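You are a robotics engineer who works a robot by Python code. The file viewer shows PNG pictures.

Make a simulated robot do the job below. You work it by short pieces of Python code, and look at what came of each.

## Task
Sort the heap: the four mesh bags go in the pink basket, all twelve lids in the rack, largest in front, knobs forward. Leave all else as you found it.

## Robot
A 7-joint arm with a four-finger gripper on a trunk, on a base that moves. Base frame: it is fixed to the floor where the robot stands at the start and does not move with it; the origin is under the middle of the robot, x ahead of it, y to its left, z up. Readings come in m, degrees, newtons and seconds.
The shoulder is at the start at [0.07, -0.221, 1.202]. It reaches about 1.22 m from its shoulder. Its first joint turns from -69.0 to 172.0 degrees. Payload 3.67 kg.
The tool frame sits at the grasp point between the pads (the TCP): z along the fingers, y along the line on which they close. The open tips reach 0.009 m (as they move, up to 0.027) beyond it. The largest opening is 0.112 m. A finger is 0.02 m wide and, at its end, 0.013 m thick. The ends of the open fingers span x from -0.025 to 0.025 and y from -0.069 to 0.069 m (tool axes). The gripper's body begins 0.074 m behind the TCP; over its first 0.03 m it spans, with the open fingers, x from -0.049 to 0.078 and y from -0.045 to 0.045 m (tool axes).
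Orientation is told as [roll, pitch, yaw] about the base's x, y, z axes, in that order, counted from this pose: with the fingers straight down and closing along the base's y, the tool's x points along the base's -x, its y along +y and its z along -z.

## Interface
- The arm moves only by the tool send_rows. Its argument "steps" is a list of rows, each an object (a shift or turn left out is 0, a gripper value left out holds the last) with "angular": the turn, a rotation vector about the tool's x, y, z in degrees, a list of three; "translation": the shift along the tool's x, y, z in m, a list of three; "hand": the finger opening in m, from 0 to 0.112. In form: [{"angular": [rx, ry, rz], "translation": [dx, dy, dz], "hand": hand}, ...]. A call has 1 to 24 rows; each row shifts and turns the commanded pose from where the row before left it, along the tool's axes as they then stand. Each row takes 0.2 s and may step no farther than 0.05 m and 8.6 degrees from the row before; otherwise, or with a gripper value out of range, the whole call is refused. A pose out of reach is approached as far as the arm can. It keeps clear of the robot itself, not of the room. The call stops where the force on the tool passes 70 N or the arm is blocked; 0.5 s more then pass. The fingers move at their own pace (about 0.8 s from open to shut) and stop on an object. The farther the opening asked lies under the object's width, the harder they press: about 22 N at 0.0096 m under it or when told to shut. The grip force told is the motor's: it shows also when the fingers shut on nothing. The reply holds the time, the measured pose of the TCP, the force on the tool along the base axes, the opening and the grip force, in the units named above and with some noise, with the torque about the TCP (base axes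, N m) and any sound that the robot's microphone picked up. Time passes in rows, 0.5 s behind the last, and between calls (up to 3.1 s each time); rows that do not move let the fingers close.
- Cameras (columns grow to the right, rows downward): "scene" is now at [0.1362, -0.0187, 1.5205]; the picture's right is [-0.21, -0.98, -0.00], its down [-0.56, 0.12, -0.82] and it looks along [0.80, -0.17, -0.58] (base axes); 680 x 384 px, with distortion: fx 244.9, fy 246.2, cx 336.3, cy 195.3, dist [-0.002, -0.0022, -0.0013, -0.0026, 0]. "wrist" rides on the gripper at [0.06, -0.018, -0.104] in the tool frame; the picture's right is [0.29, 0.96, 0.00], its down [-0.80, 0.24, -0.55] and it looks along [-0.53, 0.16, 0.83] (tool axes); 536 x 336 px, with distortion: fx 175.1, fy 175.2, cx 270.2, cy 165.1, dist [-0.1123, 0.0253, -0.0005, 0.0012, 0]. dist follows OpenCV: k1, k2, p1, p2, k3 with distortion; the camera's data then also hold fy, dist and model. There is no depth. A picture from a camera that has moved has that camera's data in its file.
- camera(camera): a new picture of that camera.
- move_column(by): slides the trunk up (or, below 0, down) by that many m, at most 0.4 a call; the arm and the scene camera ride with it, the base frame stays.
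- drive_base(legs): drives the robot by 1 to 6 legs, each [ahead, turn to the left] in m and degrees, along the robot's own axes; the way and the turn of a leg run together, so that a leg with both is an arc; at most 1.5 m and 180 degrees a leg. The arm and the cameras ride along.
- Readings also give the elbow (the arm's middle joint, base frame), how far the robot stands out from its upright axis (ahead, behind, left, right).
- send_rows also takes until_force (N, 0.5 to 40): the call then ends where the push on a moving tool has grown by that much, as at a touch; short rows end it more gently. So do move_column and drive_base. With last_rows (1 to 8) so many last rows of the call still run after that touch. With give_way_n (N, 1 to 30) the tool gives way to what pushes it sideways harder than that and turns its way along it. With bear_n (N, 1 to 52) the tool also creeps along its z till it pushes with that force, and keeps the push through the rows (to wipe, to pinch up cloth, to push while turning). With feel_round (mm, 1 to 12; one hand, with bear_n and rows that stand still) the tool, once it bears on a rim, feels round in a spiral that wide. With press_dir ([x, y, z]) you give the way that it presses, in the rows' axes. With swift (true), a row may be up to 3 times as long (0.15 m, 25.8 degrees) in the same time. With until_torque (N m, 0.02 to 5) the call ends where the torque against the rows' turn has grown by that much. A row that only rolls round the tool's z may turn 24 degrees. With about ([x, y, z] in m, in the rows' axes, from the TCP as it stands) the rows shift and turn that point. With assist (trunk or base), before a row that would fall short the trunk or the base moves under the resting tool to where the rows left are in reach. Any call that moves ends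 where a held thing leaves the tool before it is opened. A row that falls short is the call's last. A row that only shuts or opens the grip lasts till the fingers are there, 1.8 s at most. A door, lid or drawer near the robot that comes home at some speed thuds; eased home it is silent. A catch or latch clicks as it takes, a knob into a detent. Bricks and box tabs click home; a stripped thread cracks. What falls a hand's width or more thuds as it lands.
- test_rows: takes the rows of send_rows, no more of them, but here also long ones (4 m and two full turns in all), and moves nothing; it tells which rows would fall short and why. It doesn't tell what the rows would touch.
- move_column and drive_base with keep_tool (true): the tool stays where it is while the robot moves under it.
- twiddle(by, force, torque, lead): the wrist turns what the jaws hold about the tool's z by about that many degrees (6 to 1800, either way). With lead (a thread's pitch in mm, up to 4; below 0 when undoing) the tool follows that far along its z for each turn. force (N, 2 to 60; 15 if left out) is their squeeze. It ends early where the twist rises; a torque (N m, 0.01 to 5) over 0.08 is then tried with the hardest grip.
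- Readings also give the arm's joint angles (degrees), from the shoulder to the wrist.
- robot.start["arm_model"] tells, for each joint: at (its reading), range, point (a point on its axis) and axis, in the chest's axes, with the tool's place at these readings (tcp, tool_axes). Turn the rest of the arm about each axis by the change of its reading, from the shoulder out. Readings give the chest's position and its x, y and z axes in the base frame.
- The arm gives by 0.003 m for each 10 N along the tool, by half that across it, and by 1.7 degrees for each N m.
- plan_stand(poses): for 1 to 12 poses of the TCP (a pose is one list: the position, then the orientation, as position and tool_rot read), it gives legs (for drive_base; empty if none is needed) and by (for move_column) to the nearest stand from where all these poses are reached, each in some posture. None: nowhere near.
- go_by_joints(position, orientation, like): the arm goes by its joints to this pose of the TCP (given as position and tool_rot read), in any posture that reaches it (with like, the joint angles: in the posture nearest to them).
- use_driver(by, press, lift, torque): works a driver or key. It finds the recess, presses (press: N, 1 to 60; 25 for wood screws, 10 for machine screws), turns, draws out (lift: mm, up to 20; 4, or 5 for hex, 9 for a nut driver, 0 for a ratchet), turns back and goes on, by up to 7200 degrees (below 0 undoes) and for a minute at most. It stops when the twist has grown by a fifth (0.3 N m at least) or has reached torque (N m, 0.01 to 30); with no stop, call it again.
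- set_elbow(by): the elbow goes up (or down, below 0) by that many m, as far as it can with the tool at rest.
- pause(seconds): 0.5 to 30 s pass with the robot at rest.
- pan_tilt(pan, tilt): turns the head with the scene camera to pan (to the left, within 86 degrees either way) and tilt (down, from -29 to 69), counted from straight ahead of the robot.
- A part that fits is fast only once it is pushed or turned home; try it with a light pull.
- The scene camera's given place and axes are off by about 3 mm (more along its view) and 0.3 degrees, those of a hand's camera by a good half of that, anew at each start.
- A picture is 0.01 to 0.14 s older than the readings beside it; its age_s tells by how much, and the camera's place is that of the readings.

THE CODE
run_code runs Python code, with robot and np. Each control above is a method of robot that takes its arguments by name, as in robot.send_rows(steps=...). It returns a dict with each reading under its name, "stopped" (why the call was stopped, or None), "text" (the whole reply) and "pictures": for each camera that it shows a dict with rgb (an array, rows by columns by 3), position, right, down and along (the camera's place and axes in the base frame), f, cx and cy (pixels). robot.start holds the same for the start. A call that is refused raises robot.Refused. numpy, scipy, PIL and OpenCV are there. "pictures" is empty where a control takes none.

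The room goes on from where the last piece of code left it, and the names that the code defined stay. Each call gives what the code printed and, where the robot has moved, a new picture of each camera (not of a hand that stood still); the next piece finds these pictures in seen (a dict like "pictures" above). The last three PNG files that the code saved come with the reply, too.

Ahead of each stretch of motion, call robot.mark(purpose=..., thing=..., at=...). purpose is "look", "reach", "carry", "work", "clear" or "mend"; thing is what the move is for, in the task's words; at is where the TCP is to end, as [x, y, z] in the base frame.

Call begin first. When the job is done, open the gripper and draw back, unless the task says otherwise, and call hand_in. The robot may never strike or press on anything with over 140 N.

Request:
begin()

```text
The code runs in /workdir/runs/start0.
t: 0.0
position: [0.5159, 0.1528, 1.0648]
tool_rot: [0.0, -0.1, 0.0]
force: [-0.9, 0.3, -0.9]
moment: [0.01, 0.01, 0.01]
gripper_width: 0.1119
gripper_force: 0.0
joint angles: [151.2, -7.8, 43.5, 116.7, -22.9, -39.1, 60.2]
elbow: [0.3427, -0.1256, 1.6371]
trunk travel left (down, up): [-0.65, 0.19]
robot x, y, heading: [-0.002, 0.0004, -0.3]
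stands out: [0.581, 0.28, 0.3, 0.3]
chest position: [0.0001, 0.0, 1.2022]
chest axes: [[1.0, 0.0, -0.0001], [0.0, 1.0, 0.0001], [0.0001, -0.0001, 1.0]]
head pan, tilt: [-12.2, 35.2]
at 0 s; pictures: scene, wrist
```

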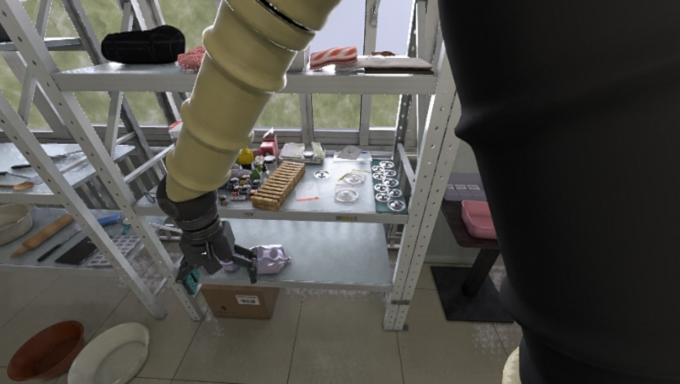

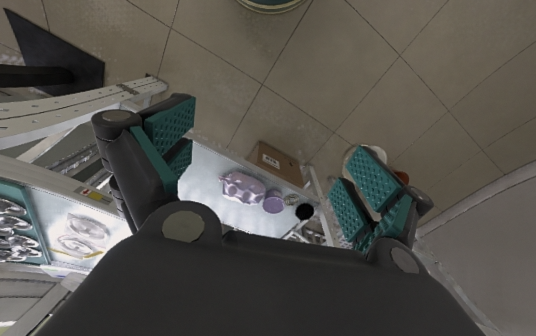

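```python
import json, cv2
from PIL import Image
print(robot.start.keys())
for k,v in robot.start.items():
    if k not in('pictures',): print(k, v)
for k,p in robot.start['pictures'].items():
    print(k,{a:b for a,b in p.items() if a!='rgb'})
def crop(p,box,s,name):
    im=Image.fromarray(p['rgb'] if isinstance(p,dict) else p).crop(box)
    im=im.resize((im.width*s,im.height*s),Image.BICUBIC); im.save(name)
p=robot.start['pictures']['scene']
crop(p,(200,120,520,260),5,'a.png')
```

```text
dict_keys(['stopped', 'text', 't', 'position', 'tool_rot', 'force', 'moment', 'gripper_width', 'gripper_force', 'joint angles', 'elbow', 'trunk travel left (down, up)', 'robot x, y, heading', 'stands out', 'chest position', 'chest axes', 'head pan, tilt', 'pictures', 'arm_model'])
stopped None
text t: 0.0
position: [0.5159, 0.1528, 1.0648]
tool_rot: [0.0, -0.1, 0.0]
force: [-0.9, 0.3, -0.9]
moment: [0.01, 0.01, 0.01]
gripper_width: 0.1119
gripper_force: 0.0
joint angles: [151.2, -7.8, 43.5, 116.7, -22.9, -39.1, 60.2]
elbow: [0.3427, -0.1256, 1.6371]
trunk travel left (down, up): [-0.65, 0.19]
robot x, y, heading: [-0.002, 0.0004, -0.3]
stands out: [0.581, 0.28, 0.3, 0.3]
chest position: [0.0001, 0.0, 1.2022]
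chest axes: [[1.0, 0.0, -0.0001], [0.0, 1.0, 0.0001], [0.0001, -0.0001, 1.0]]
head pan, tilt: [-12.2, 35.2]
t 0.0
position [0.5159, 0.1528, 1.0648]
tool_rot [0.0, -0.1, 0.0]
force [-0.9, 0.3, -0.9]
moment [0.01, 0.01, 0.01]
gripper_width 0.1119
gripper_force 0.0
joint angles [151.2, -7.8, 43.5, 116.7, -22.9, -39.1, 60.2]
elbow [0.3427, -0.1256, 1.6371]
trunk travel left (down, up) [-0.65, 0.19]
robot x, y, heading [-0.002, 0.0004, -0.3]
stands out [0.581, 0.28, 0.3, 0.3]
chest position [0.0001, 0.0, 1.2022]
chest axes [[1.0, 0.0, -0.0001], [0.0, 1.0, 0.0001], [0.0001, -0.0001, 1.0]]
head pan, tilt [-12.2, 35.2]
arm_model {'at': [151.17, -7.76, 43.46, 116.72, -22.93, -39.12, 60.24], 'range': [[-66.0, 170.0], [-23.0, 147.0], [-147.0, 147.0], [2.0, 144.0], [-164.0, 164.0], [-115.0, 115.0], [-172.0, 172.0]], 'point': [[0.0698, -0.1361, 0.0001], [0.0698, -0.2214, 0.0001], [0.1443, -0.2003, 0.1355], [0.3398, -0.1262, 0.4358], [0.4133, -0.0264, 0.3379], [0.5155, 0.1525, 0.0847], [0.5155, 0.1525, 0.0297]], 'axis': [[0.0, -1.0, 0.0001], [0.8761, 0.0, -0.4821], [0.4777, 0.1351, 0.8681], [-0.6499, 0.7192, 0.2457], [0.3132, 0.548, -0.7756], [0.8683, -0.496, 0.0002], [0.0003, 0.0001, -1.0]], 'slides': [False, False, False, False, False, False, False], 'tcp': [0.5156, 0.1525, -0.1368], 'tool_axes': [[-1.0, -0.0005, -0.0003], [-0.0005, 1.0, 0.0001], [0.0003, 0.0001, -1.0]]}
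scene {'position': array([ 0.1362, -0.0187,  1.5205]), 'right': array([-2.107e-01, -9.776e-01, -1.000e-04]), 'down': array([-0.5635,  0.1215, -0.8171]), 'along': array([ 0.7988, -0.1721, -0.5765]), 'f': 244.9, 'cx': 336.3, 'cy': 195.3, 'fy': 246.2, 'dist': array([-0.002 , -0.0022, -0.0013, -0.0026,  0.    ]), 'model': 'radial', 'age_s': 0.043}
wrist {'position': array([0.4566, 0.1337, 1.17  ]), 'right': array([-0.2893,  0.9573,  0.0014]), 'down': array([0.7967, 0.24  , 0.5547]), 'along': array([ 0.5307,  0.1616, -0.832 ]), 'f': 175.1, 'cx': 270.2, 'cy': 165.1, 'fy': 175.2, 'dist': array([-0.1123,  0.0253, -0.0005,  0.0012,  0.    ]), 'model': 'radial', 'age_s': 0.025}
at 0 s; pictures: a.png
```

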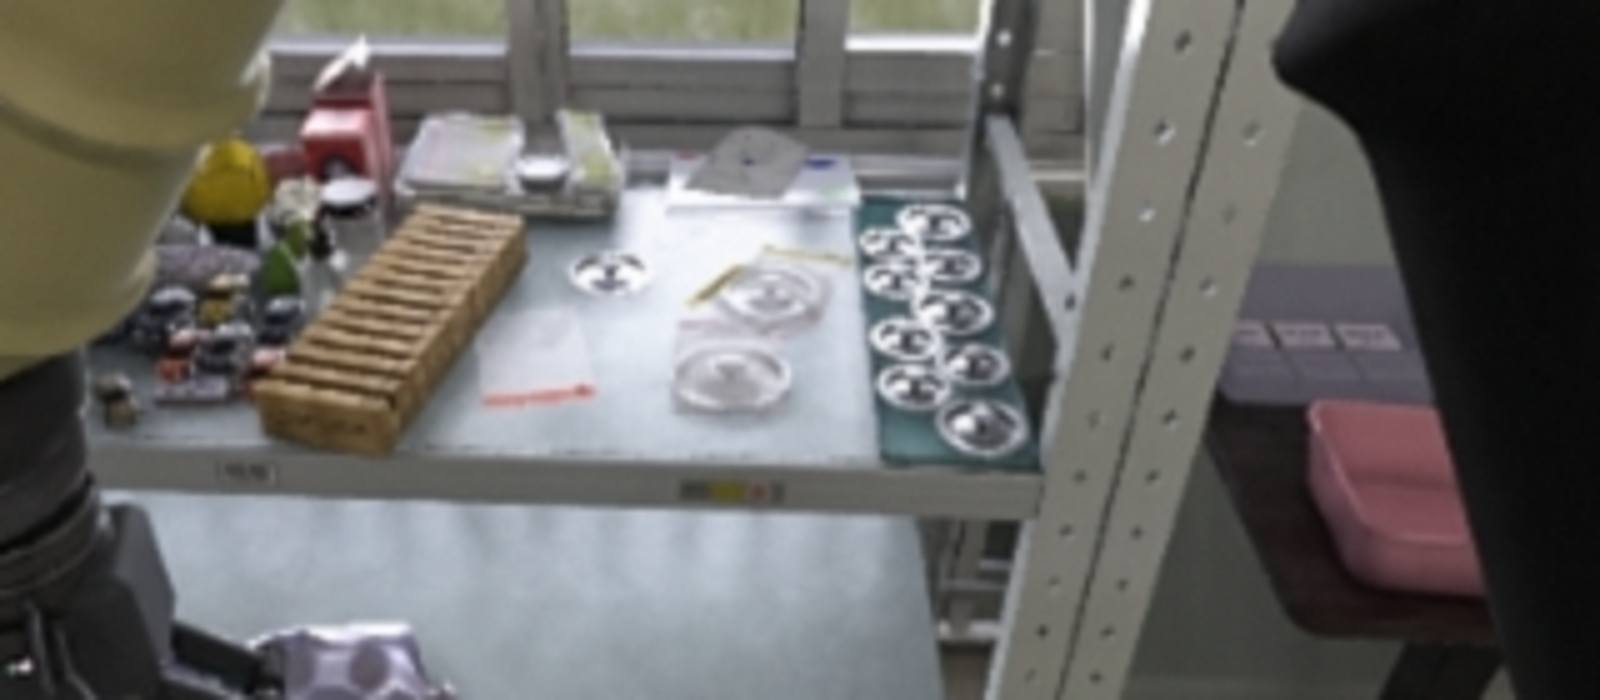

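```python
from scipy.spatial.transform import Rotation as Rot
np.set_printoptions(precision=4,suppress=True,linewidth=150)
def KD(p):
    return np.array([[p['f'],0,p['cx']],[0,p.get('fy',p['f']),p['cy']],[0,0,1.]]), np.array(p['dist'],float)
def camR(p):
    M=np.array([p['right'],p['down'],p['along']],float).T
    U,S,Vt=np.linalg.svd(M); return U@Vt
def rays(p,uv):
    K,D=KD(p); uv=np.array(uv,float).reshape(-1,1,2)
    n=cv2.undistortPointsIter(uv,K,D,None,None,(cv2.TERM_CRITERIA_COUNT|cv2.TERM_CRITERIA_EPS,100,1e-9)).reshape(-1,2)
    d=np.c_[n,np.ones(len(n))]@camR(p).T
    return d/np.linalg.norm(d,axis=1,keepdims=True)
def onz(p,uv,z):
    d=rays(p,uv); o=np.array(p['position'])
    r=o+d*((z-o[2])/d[:,2])[:,None]
    return r[0] if np.ndim(uv)==1 else r
def proj(p,X):
    K,D=KD(p); X1=np.array(X,float).reshape(-1,3)
    c=(X1-np.array(p['position']))@camR(p)
    x=c[:,0]/c[:,2]; y=c[:,1]/c[:,2]; r2=x*x+y*y
    k=1+D[0]*r2+D[1]*r2**2+D[4]*r2**3
    xd=x*k+2*D[2]*x*y+D[3]*(r2+2*x*x); yd=y*k+D[2]*(r2+2*y*y)+2*D[3]*x*y
    r=np.c_[K[0,0]*xd+K[0,2],K[1,1]*yd+K[1,2]]
    return r[0] if np.ndim(X)==1 else r
def tri(obs):
    A=np.zeros((3,3));b=np.zeros(3)
    for p,uv in obs:
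        d=rays(p,uv)[0];M=np.eye(3)-np.outer(d,d);A+=M;b+=M@np.array(p['position'])
    X=np.linalg.solve(A,b)
    return X,[np.round(proj(p,X)-np.array(uv),1) for p,uv in obs]
S0=robot.start['pictures']['scene'];W0=robot.start['pictures']['wrist']
for n,uv in dict(postR=(386,329),postR2=(405,330),postL=(197,321),postL2=(160,318),tablebase=(448,320),tb2=(513,322),tb3=(430,266)).items(): print(n,onz(S0,uv,0))
for z in (0.7,0.75,0.8,0.85,0.9):
    print(z,onz(S0,(407,214),z),onz(S0,(220,209),z),onz(S0,(392,158),z), onz(S0,(465,202),z))
crop(W0,(0,150,180,300),6,'b.png')
crop(S0,(0,0,680,384),2,'a.png')
```

```text
postR [ 0.8032 -0.4735  0.    ]
postR2 [ 0.7727 -0.5843  0.    ]
postL [1.0997 0.6614 0.    ]
postL2 [1.1687 0.8934 0.    ]
tablebase [ 0.7712 -0.8754  0.    ]
tb2 [ 0.6708 -1.267   0.    ]
tb3 [ 1.1757 -0.9789  0.    ]
0.7 [ 1.0287 -0.5913  0.7   ] [1.2799 0.3737 0.7   ] [ 1.6519 -0.7678  0.7   ] [ 1.0564 -0.9568  0.7   ]
0.75 [ 0.9743 -0.5564  0.75  ] [1.2102 0.3498 0.75  ] [ 1.5595 -0.7221  0.75  ] [ 1.0003 -0.8996  0.75  ]
0.8 [ 0.9199 -0.5215  0.8   ] [1.1405 0.3259 0.8   ] [ 1.4672 -0.6765  0.8   ] [ 0.9442 -0.8425  0.8   ]
0.85 [ 0.8656 -0.4867  0.85  ] [1.0708 0.302  0.85  ] [ 1.3748 -0.6308  0.85  ] [ 0.8882 -0.7853  0.85  ]
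0.9 [ 0.8112 -0.4518  0.9   ] [1.0011 0.2781 0.9   ] [ 1.2824 -0.5852  0.9   ] [ 0.8321 -0.7281  0.9   ]
at 0 s; pictures: b.png, a.png
```

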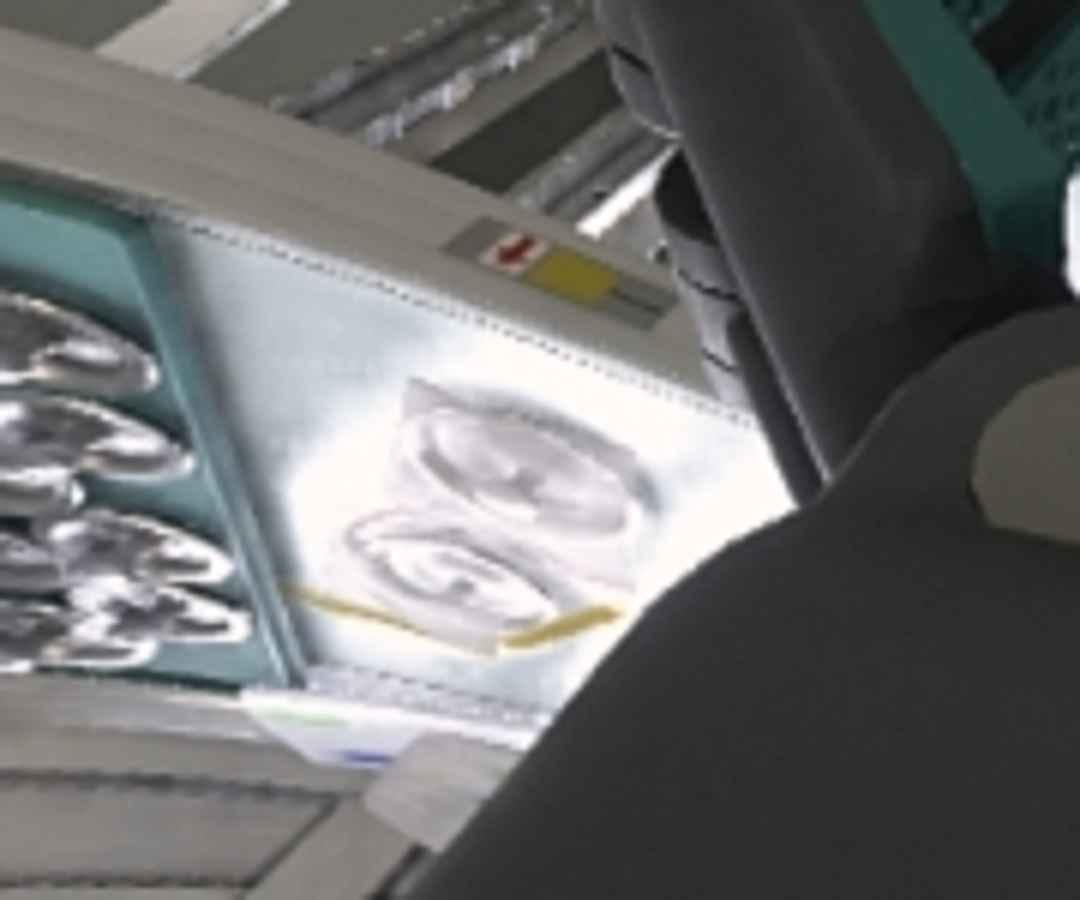

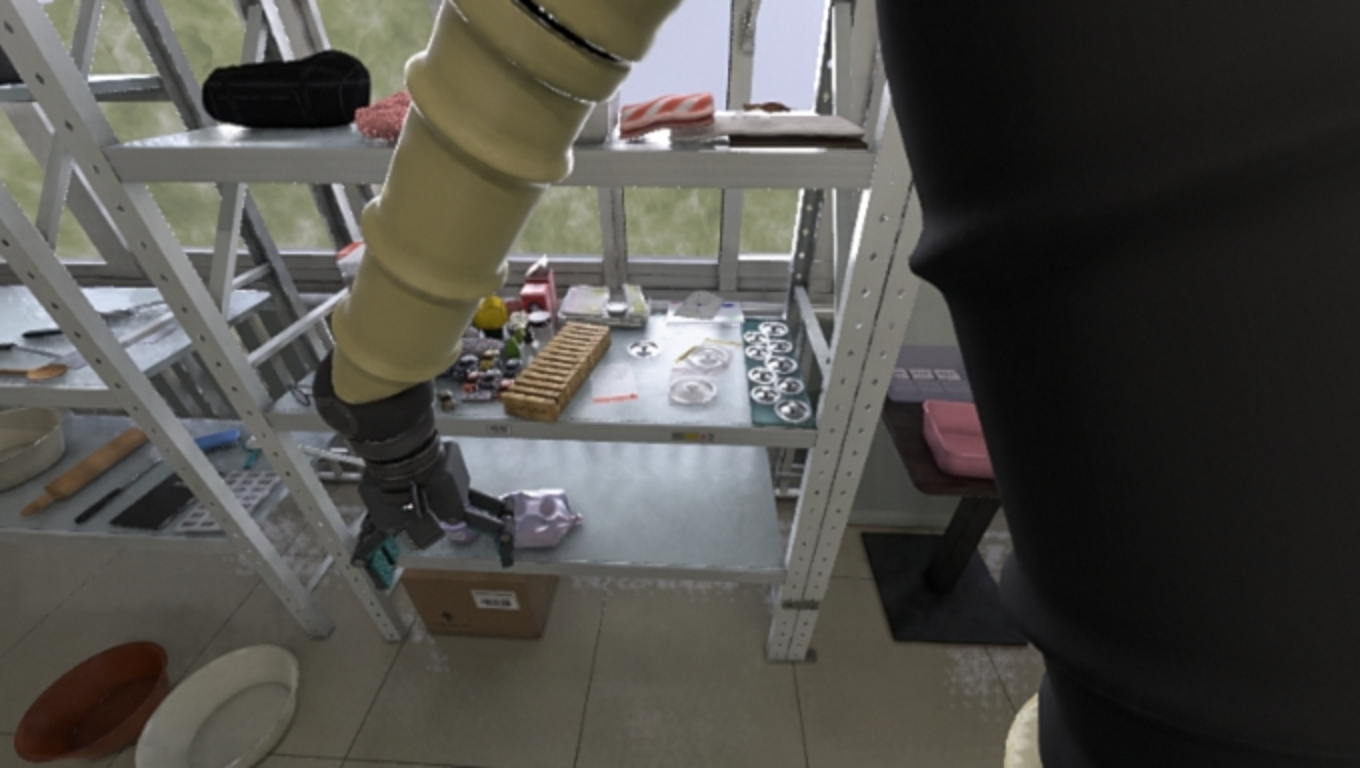

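```python
def unc(box,s,uv): return np.array(box[:2])+(np.array(uv,float)+0.5)/s-0.5
sb=lambda uv:unc((200,120),5,uv); wb=lambda uv:unc((0,150),6,uv)
for n,a,b in [('arrow',(757,491),(515,250)),('yellow',(725,491),(572,277)),('mat corner',(884,462),(135,222)),('mat back',(857,205),(292,680)),('glass1',(730,372),(520,487)),('glass2',(768,292),(457,583)),('blue',(820,163),(365,757)),('green',(840,190),(305,715))]:
    print(n,tri([(S0,sb(a)),(W0,wb(b))]))
```

```text
arrow (array([ 0.8547, -0.2344,  0.8808]), [array([0.2, 0.5]), array([-0.2,  0.8])])
yellow (array([ 0.858 , -0.2085,  0.8839]), [array([0.1, 0.3]), array([-0.1,  0.5])])
mat corner (array([ 0.8379, -0.3318,  0.9103]), [array([-0. , -0.1]), array([ 0.1, -0.2])])
mat back (array([ 1.254 , -0.4521,  0.9106]), [array([0.2, 0.3]), array([-0.1,  0.6])])
glass1 (array([ 0.9745, -0.2405,  0.9158]), [array([0. , 0.1]), array([-0. ,  0.1])])
glass2 (array([ 1.0901, -0.3079,  0.916 ]), [array([0.4, 0.6]), array([-0. ,  1.1])])
blue (array([ 1.3369, -0.4369,  0.9212]), [array([0.4, 0.6]), array([-0. ,  1.1])])
green (array([ 1.2639, -0.4357,  0.9243]), [array([0.3, 0.5]), array([-0.1,  0.9])])
at 0 s; pictures: none, as the robot has not moved
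```

```python
robot.mark(purpose="look",thing="pink basket and the room to the right",at=[0.516,0.153,1.065])
r=robot.pan_tilt(pan=-75,tilt=35)
print(r['text'])
S1=r['pictures'].get('scene') or robot.camera(camera='scene')['pictures']['scene']
def onplane(p,uv,P0,n):
    d=rays(p,uv);o=np.array(p['position']);r=o+d*((np.dot(np.array(P0)-o,n))/(d@n))[:,None]
    return r[0] if np.ndim(uv)==1 else r
th=np.radians(-14.6);nU=np.array([np.cos(th),np.sin(th),0]);nV=np.array([-np.sin(th),np.cos(th),0])
P0=np.array([0.8547,-0.2344,0.88])
for n,uv in dict(top1=(430,75),top2=(430,93),top3=(60,74),top4=(62,90),edge=(400,214.5),edgeb=(400,222),edgeL=(140,208),post=(408,214),post2=(433,214),postT=(440,75),low=(390,285)).items():
    X=onplane(S0,uv,P0,nU);print(n,X,X@nU,X@nV)
```

```text
t: 1.7
position: [0.5159, 0.1528, 1.0648]
tool_rot: [0.0, -0.1, 0.0]
force: [-0.6, -0.2, 0.1]
moment: [0.01, -0.02, -0.02]
gripper_width: 0.1119
gripper_force: 0.1
joint angles: [151.2, -7.8, 43.5, 116.7, -22.9, -39.1, 60.2]
elbow: [0.3427, -0.1256, 1.6371]
trunk travel left (down, up): [-0.65, 0.19]
robot x, y, heading: [-0.002, 0.0004, -0.3]
stands out: [0.581, 0.28, 0.3, 0.3]
chest position: [0.0001, 0.0, 1.2022]
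chest axes: [[1.0, 0.0, -0.0001], [0.0, 1.0, 0.0001], [0.0001, -0.0001, 1.0]]
head pan, tilt: [-74.9, 35.0]
top1 [ 0.8045 -0.4272  1.4015] 0.8861860855831268 -0.21061010311486048
top2 [ 0.802  -0.4369  1.355 ] 0.8861860855831267 -0.22064646282033384
top3 [1.0721 0.6004 1.3957] 0.8861860855831267 0.8512506254019672
top4 [1.078  0.6228 1.3518] 0.886186085583127 0.8744043093521325
edge [ 0.8067 -0.4187  0.9069] 0.8861860855831266 -0.20185458188021044
edgeb [ 0.8052 -0.4243  0.8683] 0.8861860855831267 -0.20763876068952478
edgeL [1.0705 0.5939 0.9035] 0.8861860855831267 0.8445840993605593
post [ 0.799  -0.4483  0.9104] 0.8861860855831267 -0.23242674763387972
post2 [ 0.7747 -0.5414  0.9136] 0.8861860855831267 -0.32858807175969484
postT [ 0.7976 -0.4535  1.4017] 0.8861860855831268 -0.23784377989710911
low [ 0.802  -0.4367  0.4541] 0.886186085583127 -0.2204420524776889
at 2 s; pictures: scene, wrist
```

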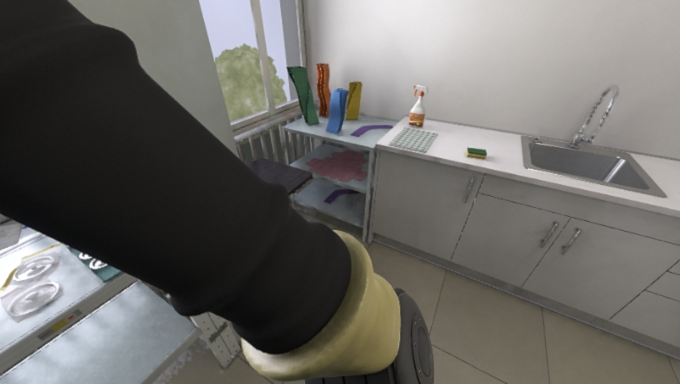

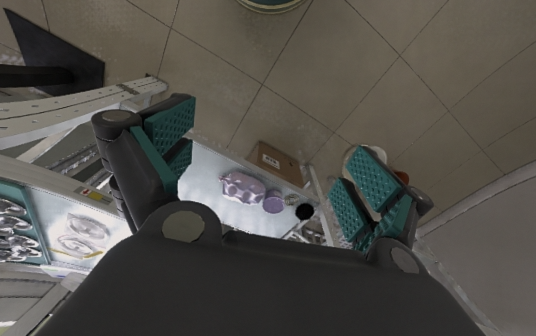

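```python
B=np.array([nU,nV,[0,0,1]]).T   # shelf->base
def s2b(x): return np.array(x,float)@B.T
def b2s(x): return np.array(x,float)@B
def topview(p,z,ur,vr,res,name=None,grid=0.05):
    us=np.arange(ur[1],ur[0],-res);vs=np.arange(vr[1],vr[0],-res)
    V,U=np.meshgrid(vs,us)
    X=s2b(np.c_[U.ravel(),V.ravel(),np.full(U.size,z)])
    uv=proj(p,X).astype(np.float32)
    c=(X-np.array(p['position']))@camR(p)
    bad=(c[:,2]<=0.01)|(np.hypot(c[:,0],c[:,1])/np.maximum(c[:,2],1e-6)>2.6)
    uv[bad]=-10
    im=cv2.remap(np.ascontiguousarray(p['rgb']),uv[:,0].reshape(U.shape),uv[:,1].reshape(U.shape),cv2.INTER_CUBIC)
    if grid:
        for u in np.arange(np.ceil(ur[0]/grid)*grid,ur[1],grid):
            y=int(round((ur[1]-u)/res));cv2.line(im,(0,y),(12,y),(255,255,0),1);cv2.putText(im,'%.2f'%u,(14,y+4),0,0.4,(255,0,0),1)
            for v in np.arange(np.ceil(vr[0]/grid)*grid,vr[1],grid):
                x=int(round((vr[1]-v)/res));cv2.drawMarker(im,(x,y),(255,0,255),cv2.MARKER_CROSS,5,1)
        for v in np.arange(np.ceil(vr[0]/grid)*grid,vr[1],grid):
            x=int(round((vr[1]-v)/res));cv2.line(im,(x,0),(x,12),(255,255,0),1);cv2.putText(im,'%.2f'%v,(x-16,24),0,0.4,(255,0,0),1)
    if name: Image.fromarray(im).save(name)
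    return im
topview(S0,0.91,(0.85,1.45),(-0.3,0.6),0.0007,'a.png')
AM=robot.start['arm_model']
q0=np.array(AM['at']);PT=np.array(AM['point']);AX=np.array(AM['axis']);AX/=np.linalg.norm(AX,axis=1,keepdims=True);QR=np.array(AM['range'])
T0=np.array(AM['tcp']);R0=Rot.from_matrix(np.array(AM['tool_axes']).T).as_matrix()
def rotm(a,ang):
    K=np.array([[0,-a[2],a[1]],[a[2],0,-a[0]],[-a[1],a[0],0]]);return np.eye(3)+np.sin(ang)*K+(1-np.cos(ang))*K@K
def fk(q):
    R=np.eye(3);t=np.zeros(3);pts=[];axs=[]
    for i in range(7):
        pts.append(R@PT[i]+t);axs.append(R@AX[i])
        Ri=rotm(AX[i],np.radians(q[i]-q0[i]));t=R@(PT[i]-Ri@PT[i])+t;R=R@Ri
    return R@T0+t,R@R0,np.array(pts),np.array(axs)
print(fk(np.zeros(7)))
print(fk([0,0,0,90,0,0,0]))
```

```text
(array([ 0.07  , -0.2215, -1.2215]), array([[-1.    ,  0.    ,  0.    ],
       [ 0.    ,  1.    , -0.0001],
       [-0.    , -0.0001, -1.    ]]), array([[ 0.0698, -0.1361,  0.0001],
       [ 0.0698, -0.2214,  0.0001],
       [ 0.0698, -0.2214, -0.1559],
       [ 0.0333, -0.2214, -0.5199],
       [ 0.07  , -0.2215, -0.6736],
       [ 0.07  , -0.2215, -1.    ],
       [ 0.07  , -0.2215, -1.055 ]]), array([[ 0.    , -1.    ,  0.0001],
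       [-1.    ,  0.    , -0.0001],
       [ 0.0001, -0.0001, -1.    ],
       [ 0.    ,  1.    , -0.0001],
       [ 0.0001, -0.0001, -1.    ],
       [-0.0001, -1.    ,  0.0001],
       [ 0.    , -0.0001, -1.    ]]))
(array([-0.6682, -0.2214, -0.5566]), array([[-0.    ,  0.    , -1.    ],
       [ 0.0001,  1.    ,  0.    ],
       [ 1.    , -0.0001, -0.    ]]), array([[ 0.0698, -0.1361,  0.0001],
       [ 0.0698, -0.2214,  0.0001],
       [ 0.0698, -0.2214, -0.1559],
       [ 0.0333, -0.2214, -0.5199],
       [-0.1203, -0.2215, -0.5566],
       [-0.4467, -0.2214, -0.5566],
       [-0.5017, -0.2214, -0.5566]]), array([[ 0.    , -1.    ,  0.0001],
       [-1.    ,  0.    , -0.0001],
       [ 0.0001, -0.0001, -1.    ],
       [ 0.    ,  1.    , -0.0001],
       [-1.    ,  0.0001, -0.0001],
       [-0.    , -1.    ,  0.0002],
       [-1.    ,  0.    , -0.    ]]))
at 2 s; pictures: a.png
```

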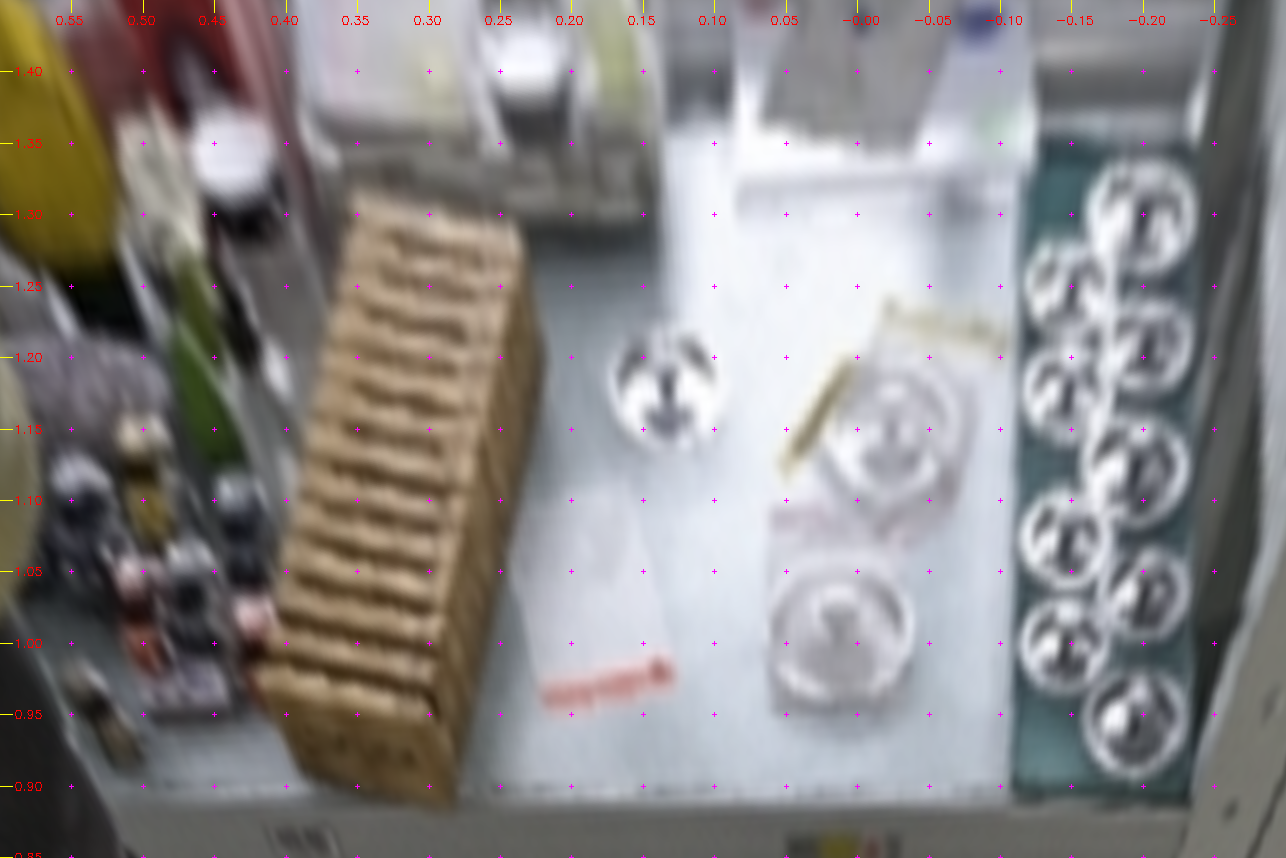

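```python
RDEF=np.diag([-1.,1,-1])
def rpy2R(rpy): return Rot.from_euler('xyz',rpy,degrees=True).as_matrix()@RDEF
def R2rpy(R): return Rot.from_matrix(R@RDEF).as_euler('xyz',degrees=True)
def Rz(a): return rotm([0,0,1],np.radians(a))
def Ry(a): return rotm([0,1,0],np.radians(a))
def Rx(a): return rotm([1,0,0],np.radians(a))
def toolR(heading=0,tilt=0,roll=0):
    # shelf frame: fingers lean 'tilt' deg from straight down toward 'heading'; roll 0 = camera below/near, 180 = camera on top/far
    return Rz(heading)@Ry(-tilt)@RDEF@Rz(roll)
def swivel(pts):
    S,E,W=pts[1],pts[3],pts[5];n=(W-S)/np.linalg.norm(W-S)
    d=np.array([0,0,-1.]);d=d-n*(d@n);d/=np.linalg.norm(d);rr=np.cross(d,n)  # rr = to the right
    e=E-S;return np.degrees(np.arctan2(e@rr,e@d))
def ik(p,R,qi,sw=None,it=100):
    q=np.array(qi,float)
    for k in range(it):
        t,Rc,pts,ax=fk(q)
        e=np.r_[p-t,Rot.from_matrix(R@Rc.T).as_rotvec()*0.3]
        J=np.r_[np.cross(ax,t-pts).T,ax.T*0.3]
        if sw is not None:
            s0=swivel(pts);g=np.zeros(7)
            for j in range(4):
                qq=q.copy();qq[j]+=0.1;g[j]=((swivel(fk(qq)[2])-s0+180)%360-180)/0.1
            J=np.r_[J,[g*0.1]];e=np.r_[e,np.radians((sw-s0+180)%360-180)*0.1]
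        if np.linalg.norm(e)<1e-4: return q,True
        dq=J.T@np.linalg.solve(J@J.T+1e-4*np.eye(len(e)),e)
        m=np.abs(dq).max()
        if m>0.3: dq*=0.3/m
        q=np.clip(q+np.degrees(dq),QR[:,0],QR[:,1])
    return q,False
def iks(p,R,sw,n=12,seed=0):
    rg=np.random.default_rng(seed);out=[]
    for i in range(n):
        q,ok=ik(p,R,rg.uniform(QR[:,0]*0.8,QR[:,1]*0.8),sw,60)
        if ok and not any(np.abs(q-o).max()<3 for o in out): out.append(q)
    return out
BOX=dict(shelf=([0.886,-0.28,0.86],[1.40,0.92,0.915]),upper=([0.886,-0.28,1.35],[1.40,0.92,1.41]),side=([0.88,-0.335,0],[1.40,-0.232,2.0]),
 clutter=([0.93,0.41,0.9],[1.4,0.86,1.03]),back=([1.29,-0.12,0.9],[1.45,0.42,0.97]),rack=([0.89,0.22,0.9],[1.25,0.41,0.96]),table=([0.93,-1.2,0],[1.6,-0.55,0.85]))
def bdist(X,b):
    return np.linalg.norm(np.maximum(np.maximum(np.array(b[0])-X,X-np.array(b[1])),0),axis=-1)
def clear(q,ch,Rch=np.eye(3)):
    t,R,pts,ax=fk(q);P=pts@Rch.T+ch;t=Rch@t+ch;z=(Rch@R)[:,2]
    segs=[(P[1],P[3],0.07),(P[3],P[5],0.058),(P[5],t-0.12*z,0.055)]
    best=(9,None)
    for i,(a,b,r) in enumerate(segs):
        X=a+(b-a)*np.linspace(0,1,15)[:,None]
        for n,bx in BOX.items():
            d=bdist(X,bx).min()-r
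            if d<best[0]: best=(round(d,3),n,i)
    return best
ch=np.array([0.33,0.15,1.25])
for name,p,R in [('ready',[0.85,0.15,1.05],toolR(0,25,0)),('bag1',[1.03,0.18,0.93],toolR(0,0,0)),('bag4',[1.2,-0.06,0.93],toolR(0,0,0)),('basket',[1.05,-0.68,0.93],toolR(-30,0,0))]:
    for sw in (30,60,90,120):
        for q in iks(np.array(p)-ch,R,sw,6):
            print(name,sw,q.round(0),clear(q,ch),(fk(q)[2][3]+ch).round(2))
```

```text
ready 90 [  90.   33.   90.  139. -114.  -97.  105.] (np.float64(-0.048), 'side', 0) [ 0.86 -0.32  1.25]
ready 90 [ 90.  33.  90. 139.  66.  97. -75.] (np.float64(-0.048), 'side', 0) [ 0.86 -0.32  1.25]
ready 120 [ 120.   26.   62.  139. -107.  -70.  115.] (np.float64(-0.015), 'side', 0) [ 0.83 -0.27  1.48]
ready 120 [120.  26.  62. 139.  73.  70. -65.] (np.float64(-0.015), 'side', 0) [ 0.83 -0.27  1.48]
bag1 60 [  60.   22.  117.  102. -116. -108.   69.] (np.float64(-0.025), 'side', 0) [ 0.83 -0.24  1.02]
bag1 60 [  60.   22.  117.  102.   64.  108. -111.] (np.float64(-0.024), 'side', 0) [ 0.83 -0.24  1.02]
bag1 90 [ 84.  27.  87. 102. -97. -85.  76.] (np.float64(-0.067), 'side', 0) [ 0.88 -0.27  1.2 ]
bag1 90 [  84.   27.   87.  102.   83.   85. -104.] (np.float64(-0.067), 'side', 0) [ 0.88 -0.27  1.2 ]
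bag1 120 [107.  20.  57. 102. -78. -61.  75.] (np.float64(-0.067), 'upper', 0) [ 0.88 -0.22  1.38]
bag1 120 [ 107.   20.   57.  102.  102.   61. -105.] (np.float64(-0.067), 'upper', 0) [ 0.88 -0.22  1.38]
bag4 60 [  61.   32.  126.   81. -118. -104.   38.] (np.float64(-0.058), 'side', 1) [ 0.81 -0.32  1.05]
bag4 60 [  61.   32.  126.   81.   62.  104. -142.] (np.float64(-0.058), 'side', 1) [ 0.81 -0.32  1.05]
bag4 90 [ 83.  38.  90.  81. -95. -85.  44.] (np.float64(-0.058), 'side', 1) [ 0.83 -0.36  1.2 ]
bag4 90 [  83.   38.   90.   81.   85.   85. -136.] (np.float64(-0.058), 'side', 1) [ 0.83 -0.36  1.2 ]
bag4 120 [105.  32.  54.  81. -72. -65.  41.] (np.float64(-0.058), 'side', 1) [ 0.85 -0.32  1.35]
bag4 120 [ 105.   32.   54.   81.  108.   65. -139.] (np.float64(-0.058), 'side', 1) [ 0.85 -0.32  1.35]
basket 90 [ 72.  72. 104.  62. -93. -85.  19.] (np.float64(0.145), 'table', 2) [ 0.59 -0.56  1.2 ]
basket 90 [  72.   72.  104.   62.   87.   85. -161.] (np.float64(0.145), 'table', 2) [ 0.59 -0.56  1.2 ]
basket 120 [113.  67.  40.  62. -67. -69.  17.] (np.float64(0.145), 'table', 2) [ 0.62 -0.54  1.31]
at 2 s; pictures: none, as the robot has not moved
```

```python
L1,L2=0.5212,0.4814
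def elbow(S,W,sw):
    d=np.linalg.norm(W-S)
    if d>0.985 or d<0.4: return None
    n=(W-S)/d;a=(L1**2-L2**2+d*d)/(2*d);h=np.sqrt(L1**2-a*a)
    dn=np.array([0,0,-1.]);dn=dn-n*(dn@n);dn/=np.linalg.norm(dn);rr=np.cross(dn,n)
    return S+a*n+h*(np.cos(np.radians(sw))*dn+np.sin(np.radians(sw))*rr)
def clr(S,p,R,sw):
    W=np.array(p)-0.2215*R[:,2];E=elbow(S,W,sw)
    if E is None: return -1
    best=9
    for a,b,r in [(S,E,0.07),(E,W,0.058)]:
        X=a+(b-a)*np.linspace(0,1,15)[:,None]
        best=min(best,min(bdist(X,bx).min() for bx in BOX.values())-r)
    return best
keys=[([1.0,0.18,0.93],toolR(0,0,0)),([1.0,0.0,0.93],toolR(0,0,0)),([1.2,-0.06,0.93],toolR(0,0,0)),([0.75,-0.3,1.05],toolR(0,10,0)),([1.0,-0.7,0.93],toolR(-30,30,0)),
 ([1.3,-0.2,0.93],toolR(-15,30,0)),([0.95,-0.19,0.93],toolR(-20,30,0)),([0.92,0.34,0.97],toolR(-12,60,0)),([1.22,0.28,0.97],toolR(-12,60,0))]
res=[]
for su in (0.2,0.25,0.3,0.35):
  for sv in (-0.15,-0.1,-0.05,0,0.05,0.1):
    for sz in (1.0,1.1,1.2,1.3):
      for sw in (45,60,90,120,135,150,170):
        c=[clr(np.array([su,sv,sz]),p,R,sw) for p,R in keys];res.append((min(c),su,sv,sz,sw,np.round(c,2)))
res.sort(key=lambda x:-x[0])
for x in res[:14]: print(x)
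print()
for x in [x for x in res if x[4]<=120][:10]: print(x)
```

```text
(np.float64(0.002664209245104153), 0.25, -0.1, 1.0, 170, array([0.06, 0.06, 0.08, 0.11, 0.19, 0.  , 0.03, 0.14, 0.05]))
(np.float64(0.002664209245104153), 0.25, -0.1, 1.1, 170, array([0.03, 0.02, 0.05, 0.11, 0.19, 0.  , 0.03, 0.14, 0.05]))
(np.float64(0.002664209245104153), 0.25, -0.05, 1.0, 170, array([0.06, 0.06, 0.1 , 0.11, 0.17, 0.  , 0.03, 0.14, 0.05]))
(np.float64(0.002664209245104153), 0.25, -0.05, 1.1, 170, array([0.03, 0.02, 0.05, 0.11, 0.18, 0.  , 0.03, 0.14, 0.05]))
(np.float64(0.002664209245104153), 0.25, 0, 1.0, 150, array([0.06, 0.07, 0.09, 0.11, 0.19, 0.  , 0.03, 0.14, 0.05]))
(np.float64(0.002664209245104153), 0.25, 0, 1.0, 170, array([0.06, 0.06, 0.1 , 0.11, 0.16, 0.  , 0.03, 0.14, 0.05]))
(np.float64(0.002664209245104153), 0.25, 0, 1.1, 150, array([0.03, 0.04, 0.06, 0.11, 0.19, 0.  , 0.03, 0.14, 0.05]))
(np.float64(0.002664209245104153), 0.25, 0, 1.1, 170, array([0.03, 0.02, 0.05, 0.11, 0.16, 0.  , 0.03, 0.14, 0.05]))
(np.float64(0.002664209245104153), 0.25, 0, 1.3, 45, array([0.11, 0.08, 0.07, 0.11, 0.2 , 0.  , 0.03, 0.14, 0.04]))
(np.float64(0.002664209245104153), 0.25, 0.05, 1.0, 120, array([0.11, 0.07, 0.07, 0.11, 0.19, 0.  , 0.03, 0.14, 0.05]))
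(np.float64(0.002664209245104153), 0.25, 0.05, 1.0, 135, array([0.08, 0.09, 0.09, 0.11, 0.18, 0.  , 0.03, 0.14, 0.05]))
(np.float64(0.002664209245104153), 0.25, 0.05, 1.0, 150, array([0.06, 0.07, 0.11, 0.11, 0.17, 0.  , 0.03, 0.14, 0.05]))
(np.float64(0.002664209245104153), 0.25, 0.05, 1.0, 170, array([0.06, 0.06, 0.1 , 0.11, 0.15, 0.  , 0.03, 0.14, 0.05]))
(np.float64(0.002664209245104153), 0.25, 0.05, 1.1, 135, array([0.05, 0.06, 0.08, 0.11, 0.19, 0.  , 0.03, 0.13, 0.05]))

(np.float64(0.002664209245104153), 0.25, 0, 1.3, 45, array([0.11, 0.08, 0.07, 0.11, 0.2 , 0.  , 0.03, 0.14, 0.04]))
(np.float64(0.002664209245104153), 0.25, 0.05, 1.0, 120, array([0.11, 0.07, 0.07, 0.11, 0.19, 0.  , 0.03, 0.14, 0.05]))
(np.float64(0.002664209245104153), 0.25, 0.05, 1.2, 45, array([0.08, 0.09, 0.08, 0.11, 0.19, 0.  , 0.03, 0.14, 0.01]))
(np.float64(0.002664209245104153), 0.25, 0.05, 1.2, 60, array([0.11, 0.06, 0.06, 0.11, 0.19, 0.  , 0.03, 0.13, 0.04]))
(np.float64(0.002664209245104153), 0.25, 0.05, 1.2, 120, array([0.05, 0.06, 0.06, 0.11, 0.2 , 0.  , 0.03, 0.07, 0.05]))
(np.float64(0.002664209245104153), 0.25, 0.05, 1.3, 45, array([0.11, 0.1 , 0.09, 0.11, 0.18, 0.  , 0.03, 0.14, 0.04]))
(np.float64(0.002664209245104153), 0.25, 0.05, 1.3, 60, array([0.14, 0.07, 0.07, 0.11, 0.19, 0.  , 0.03, 0.14, 0.05]))
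(np.float64(0.002664209245104153), 0.25, 0.05, 1.3, 90, array([0.1 , 0.05, 0.06, 0.11, 0.19, 0.  , 0.03, 0.13, 0.05]))
(np.float64(0.002664209245104153), 0.25, 0.05, 1.3, 120, array([0.02, 0.04, 0.04, 0.11, 0.19, 0.  , 0.03, 0.05, 0.05]))
(np.float64(0.002664209245104153), 0.3, 0.1, 1.2, 45, array([0.07, 0.08, 0.07, 0.11, 0.17, 0.  , 0.03, 0.13, 0.01]))
at 2 s; pictures: none, as the robot has not moved
```

```python
chest=np.array([0,0,1.2022])
Rr=toolR(0,25,0);pr=np.array([0.64,-0.07,1.08])
sol=iks(pr-chest,Rr,85,10);print([s.round(0) for s in sol])
ql=[s for s in sol if s[5]<0][0]
for a in np.linspace(0,1,6):
    t,R,pts,ax=fk(q0+(ql-q0)*a);print((t+chest).round(2),(pts[3]+chest).round(2),R[:,2].round(2))
print(R2rpy(Rr))
# drive plan in the shelf frame
def sim_legs(x,y,h,legs):
    for d,a in legs:
        a_=np.radians(a);h_=np.radians(h)
        c=d if abs(a_)<1e-9 else d*np.sin(a_/2)/(a_/2)
        x+=c*np.cos(h_+a_/2);y+=c*np.sin(h_+a_/2);h+=a
    return x,y,h
print(sim_legs(0,0,14.3,[(0.05,48),(0.27,0),(0.05,-64)]))
```

```text
[array([  90.,   42.,  100.,  128., -109.,  -96.,   83.]), array([ 90.,  42., 100., 128.,  71.,  96., -97.])]
[0.52 0.15 1.07] [ 0.34 -0.13  1.64] [ 0.  0. -1.]
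[0.47 0.15 1.06] [ 0.43 -0.21  1.58] [-0.12 -0.03 -0.99]
[0.47 0.13 1.06] [ 0.49 -0.3   1.5 ] [-0.09 -0.02 -1.  ]
[0.51 0.1  1.07] [ 0.52 -0.38  1.4 ] [ 0.03  0.05 -1.  ]
[0.58 0.03 1.08] [ 0.52 -0.47  1.3 ] [ 0.22  0.08 -0.97]
[ 0.64 -0.07  1.08] [ 0.48 -0.54  1.21] [ 0.42 -0.   -0.91]
[  0. -25.   0.]
(np.float64(0.20456893401054188), np.float64(0.29308214335745064), -1.7000000000000028)
at 2 s; pictures: none, as the robot has not moved
```

```python
LOG=[];PICS={}
def keep(r):
    global last
    last=r;LOG.append(r);return r
def brief(r):
    print('t',r['t'],'pos_s',b2s(r['position']).round(4),'rpy',r['tool_rot'],'F',r['force'],'w',r['gripper_width'],'gf',r['gripper_force'],'stopped',r['stopped'])
    print('   q',r['joint angles'],'elbow_s',b2s(r['elbow']).round(3),'chest_s',b2s(r['chest position']).round(3))
    extra=[l for l in r['text'].split('\n') if not any(l.startswith(k) for k in ('t:','position','tool_rot','force:','moment','gripper_','joint angles','elbow','trunk travel','robot x','stands out','chest ','head pan'))]
    if extra: print('   ',extra)
robot.mark(purpose="reach",thing="mesh bag with the red zip",at=[0.64,-0.07,1.08])
r=keep(robot.go_by_joints(position=list(pr),orientation=[0,-25,0],like=[float(x) for x in ql]));brief(r)
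r=keep(robot.pan_tilt(pan=-15,tilt=38))
S2=robot.camera(camera='scene')['pictures']['scene'];W2=robot.camera(camera='wrist')['pictures']['wrist']
Image.fromarray(S2['rgb']).resize((1360,768),Image.BICUBIC).save('a.png')
```

```text
t 6.2 pos_s [0.637  0.0935 1.0801] rpy [0.1, -25.1, -0.1] F [0.0, 0.6, -0.3] w 0.1119 gf 0.2 stopped None
   q [94.4, 42.4, 95.0, 128.1, -107.5, -92.1, 84.7] elbow_s [ 0.595 -0.406  1.242] chest_s [ 0.    -0.001  1.205]
at 8 s; pictures: scene, wrist, a.png
```

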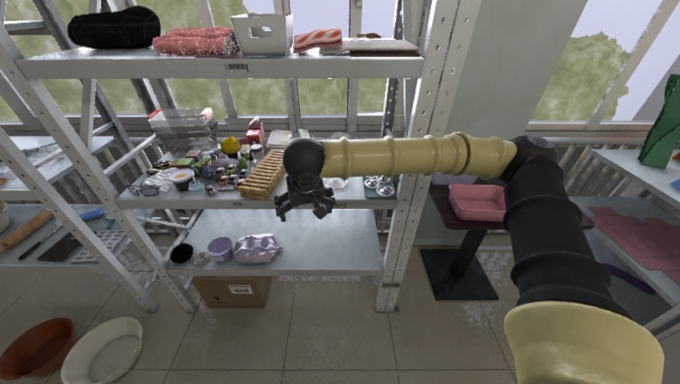

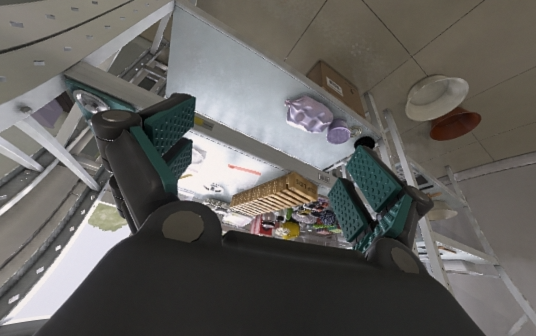

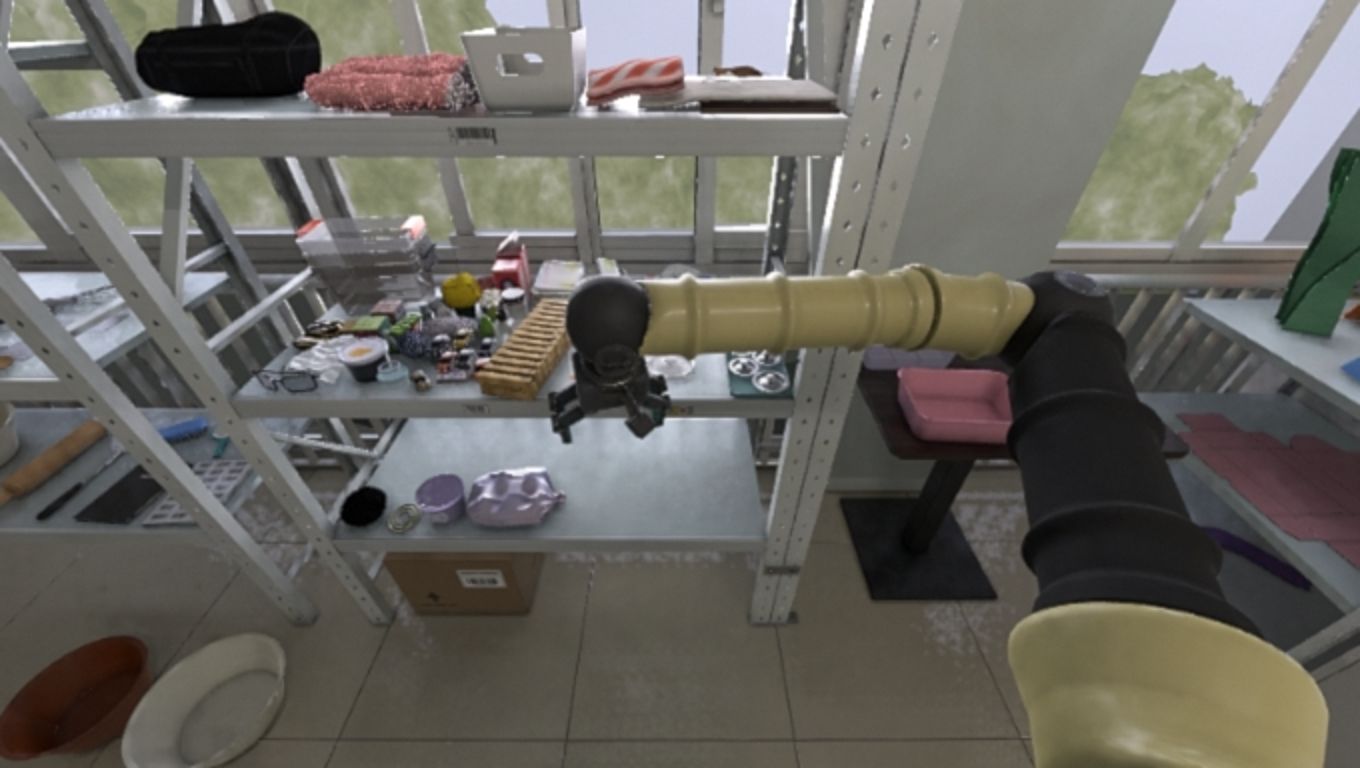

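```python
for z in (0.78,0.82): print(z,b2s(onz(S2,[(449,184.5),(502,186),(455,209),(503,210)],z)))
legs=[(0.03,62),(0.17,0),(0.2,-78)]
qn=last['joint angles'];x,y,h=0,0,14.3;worst=(9,)
for d,a in legs:
    for k in range(10):
        x,y,h=sim_legs(x,y,h,[(d/10,a/10)]);c=clear(qn,np.array([x,y,1.205]),Rz(h))
        if c[0]<worst[0]: worst=c+(x,y,h)
print(x,y,h,worst)
if worst[0]>0.035:
    robot.mark(purpose="reach",thing="mesh bag with the red zip",at=[float(v) for v in s2b([0.84,0.2,1.08])])
    r=keep(robot.drive_base(legs=[list(l) for l in legs]));brief(r);print(r['robot x, y, heading'])
```

```text
0.78 [[ 1.1635 -0.5805  0.78  ]
 [ 1.148  -0.8508  0.78  ]
 [ 0.9723 -0.5375  0.78  ]
 [ 0.9633 -0.7551  0.78  ]]
0.82 [[ 1.1078 -0.5485  0.82  ]
 [ 1.0931 -0.8041  0.82  ]
 [ 0.9269 -0.5078  0.82  ]
 [ 0.9184 -0.7136  0.82  ]]
0.20744054825466263 0.2975152362595574 -1.6999999999999762 (np.float64(0.056), 'upper', 0, np.float64(0.11405509094904358), np.float64(0.2675324460340153), 37.300000000000026)
t 15.6 pos_s [0.8355 0.2336 1.0803] rpy [0.1, -25.1, -14.6] F [0.1, 1.5, 1.0] w 0.1119 gf 0.0 stopped None
   q [94.8, 42.4, 94.7, 128.0, -107.4, -91.9, 84.7] elbow_s [ 0.672 -0.242  1.241] chest_s [0.194 0.304 1.204]
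[0.2648, 0.2434, -14.6]
at 16 s; pictures: scene, wrist
```

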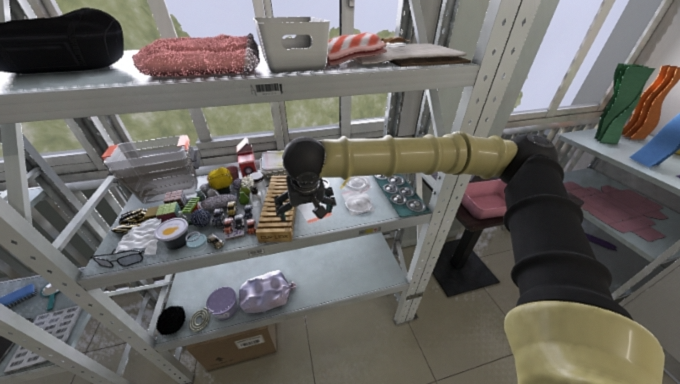

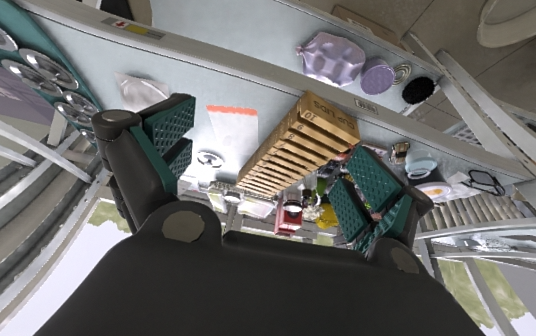

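```python
def snap(cam,n=4):
    ps=[robot.camera(camera=cam)['pictures'][cam] for i in range(n)]
    p=dict(ps[-1]);p['rgb']=np.clip(np.mean([x['rgb'].astype(float) for x in ps],0)+0.5,0,255).astype(np.uint8)
    for k in('position','right','down','along'): p[k]=np.mean([x[k] for x in ps],0)
    return p
S3=snap('scene');W3=snap('wrist')
crop(W3,(180,80,380,220),7,'a.png')
crop(S3,(240,150,530,250),5,'b.png')
print(b2s(W3['position']),b2s(S3['position']))
```

```text
[0.7375 0.2165 1.1497] [0.3283 0.2817 1.5189]
at 16 s; pictures: a.png, b.png
```

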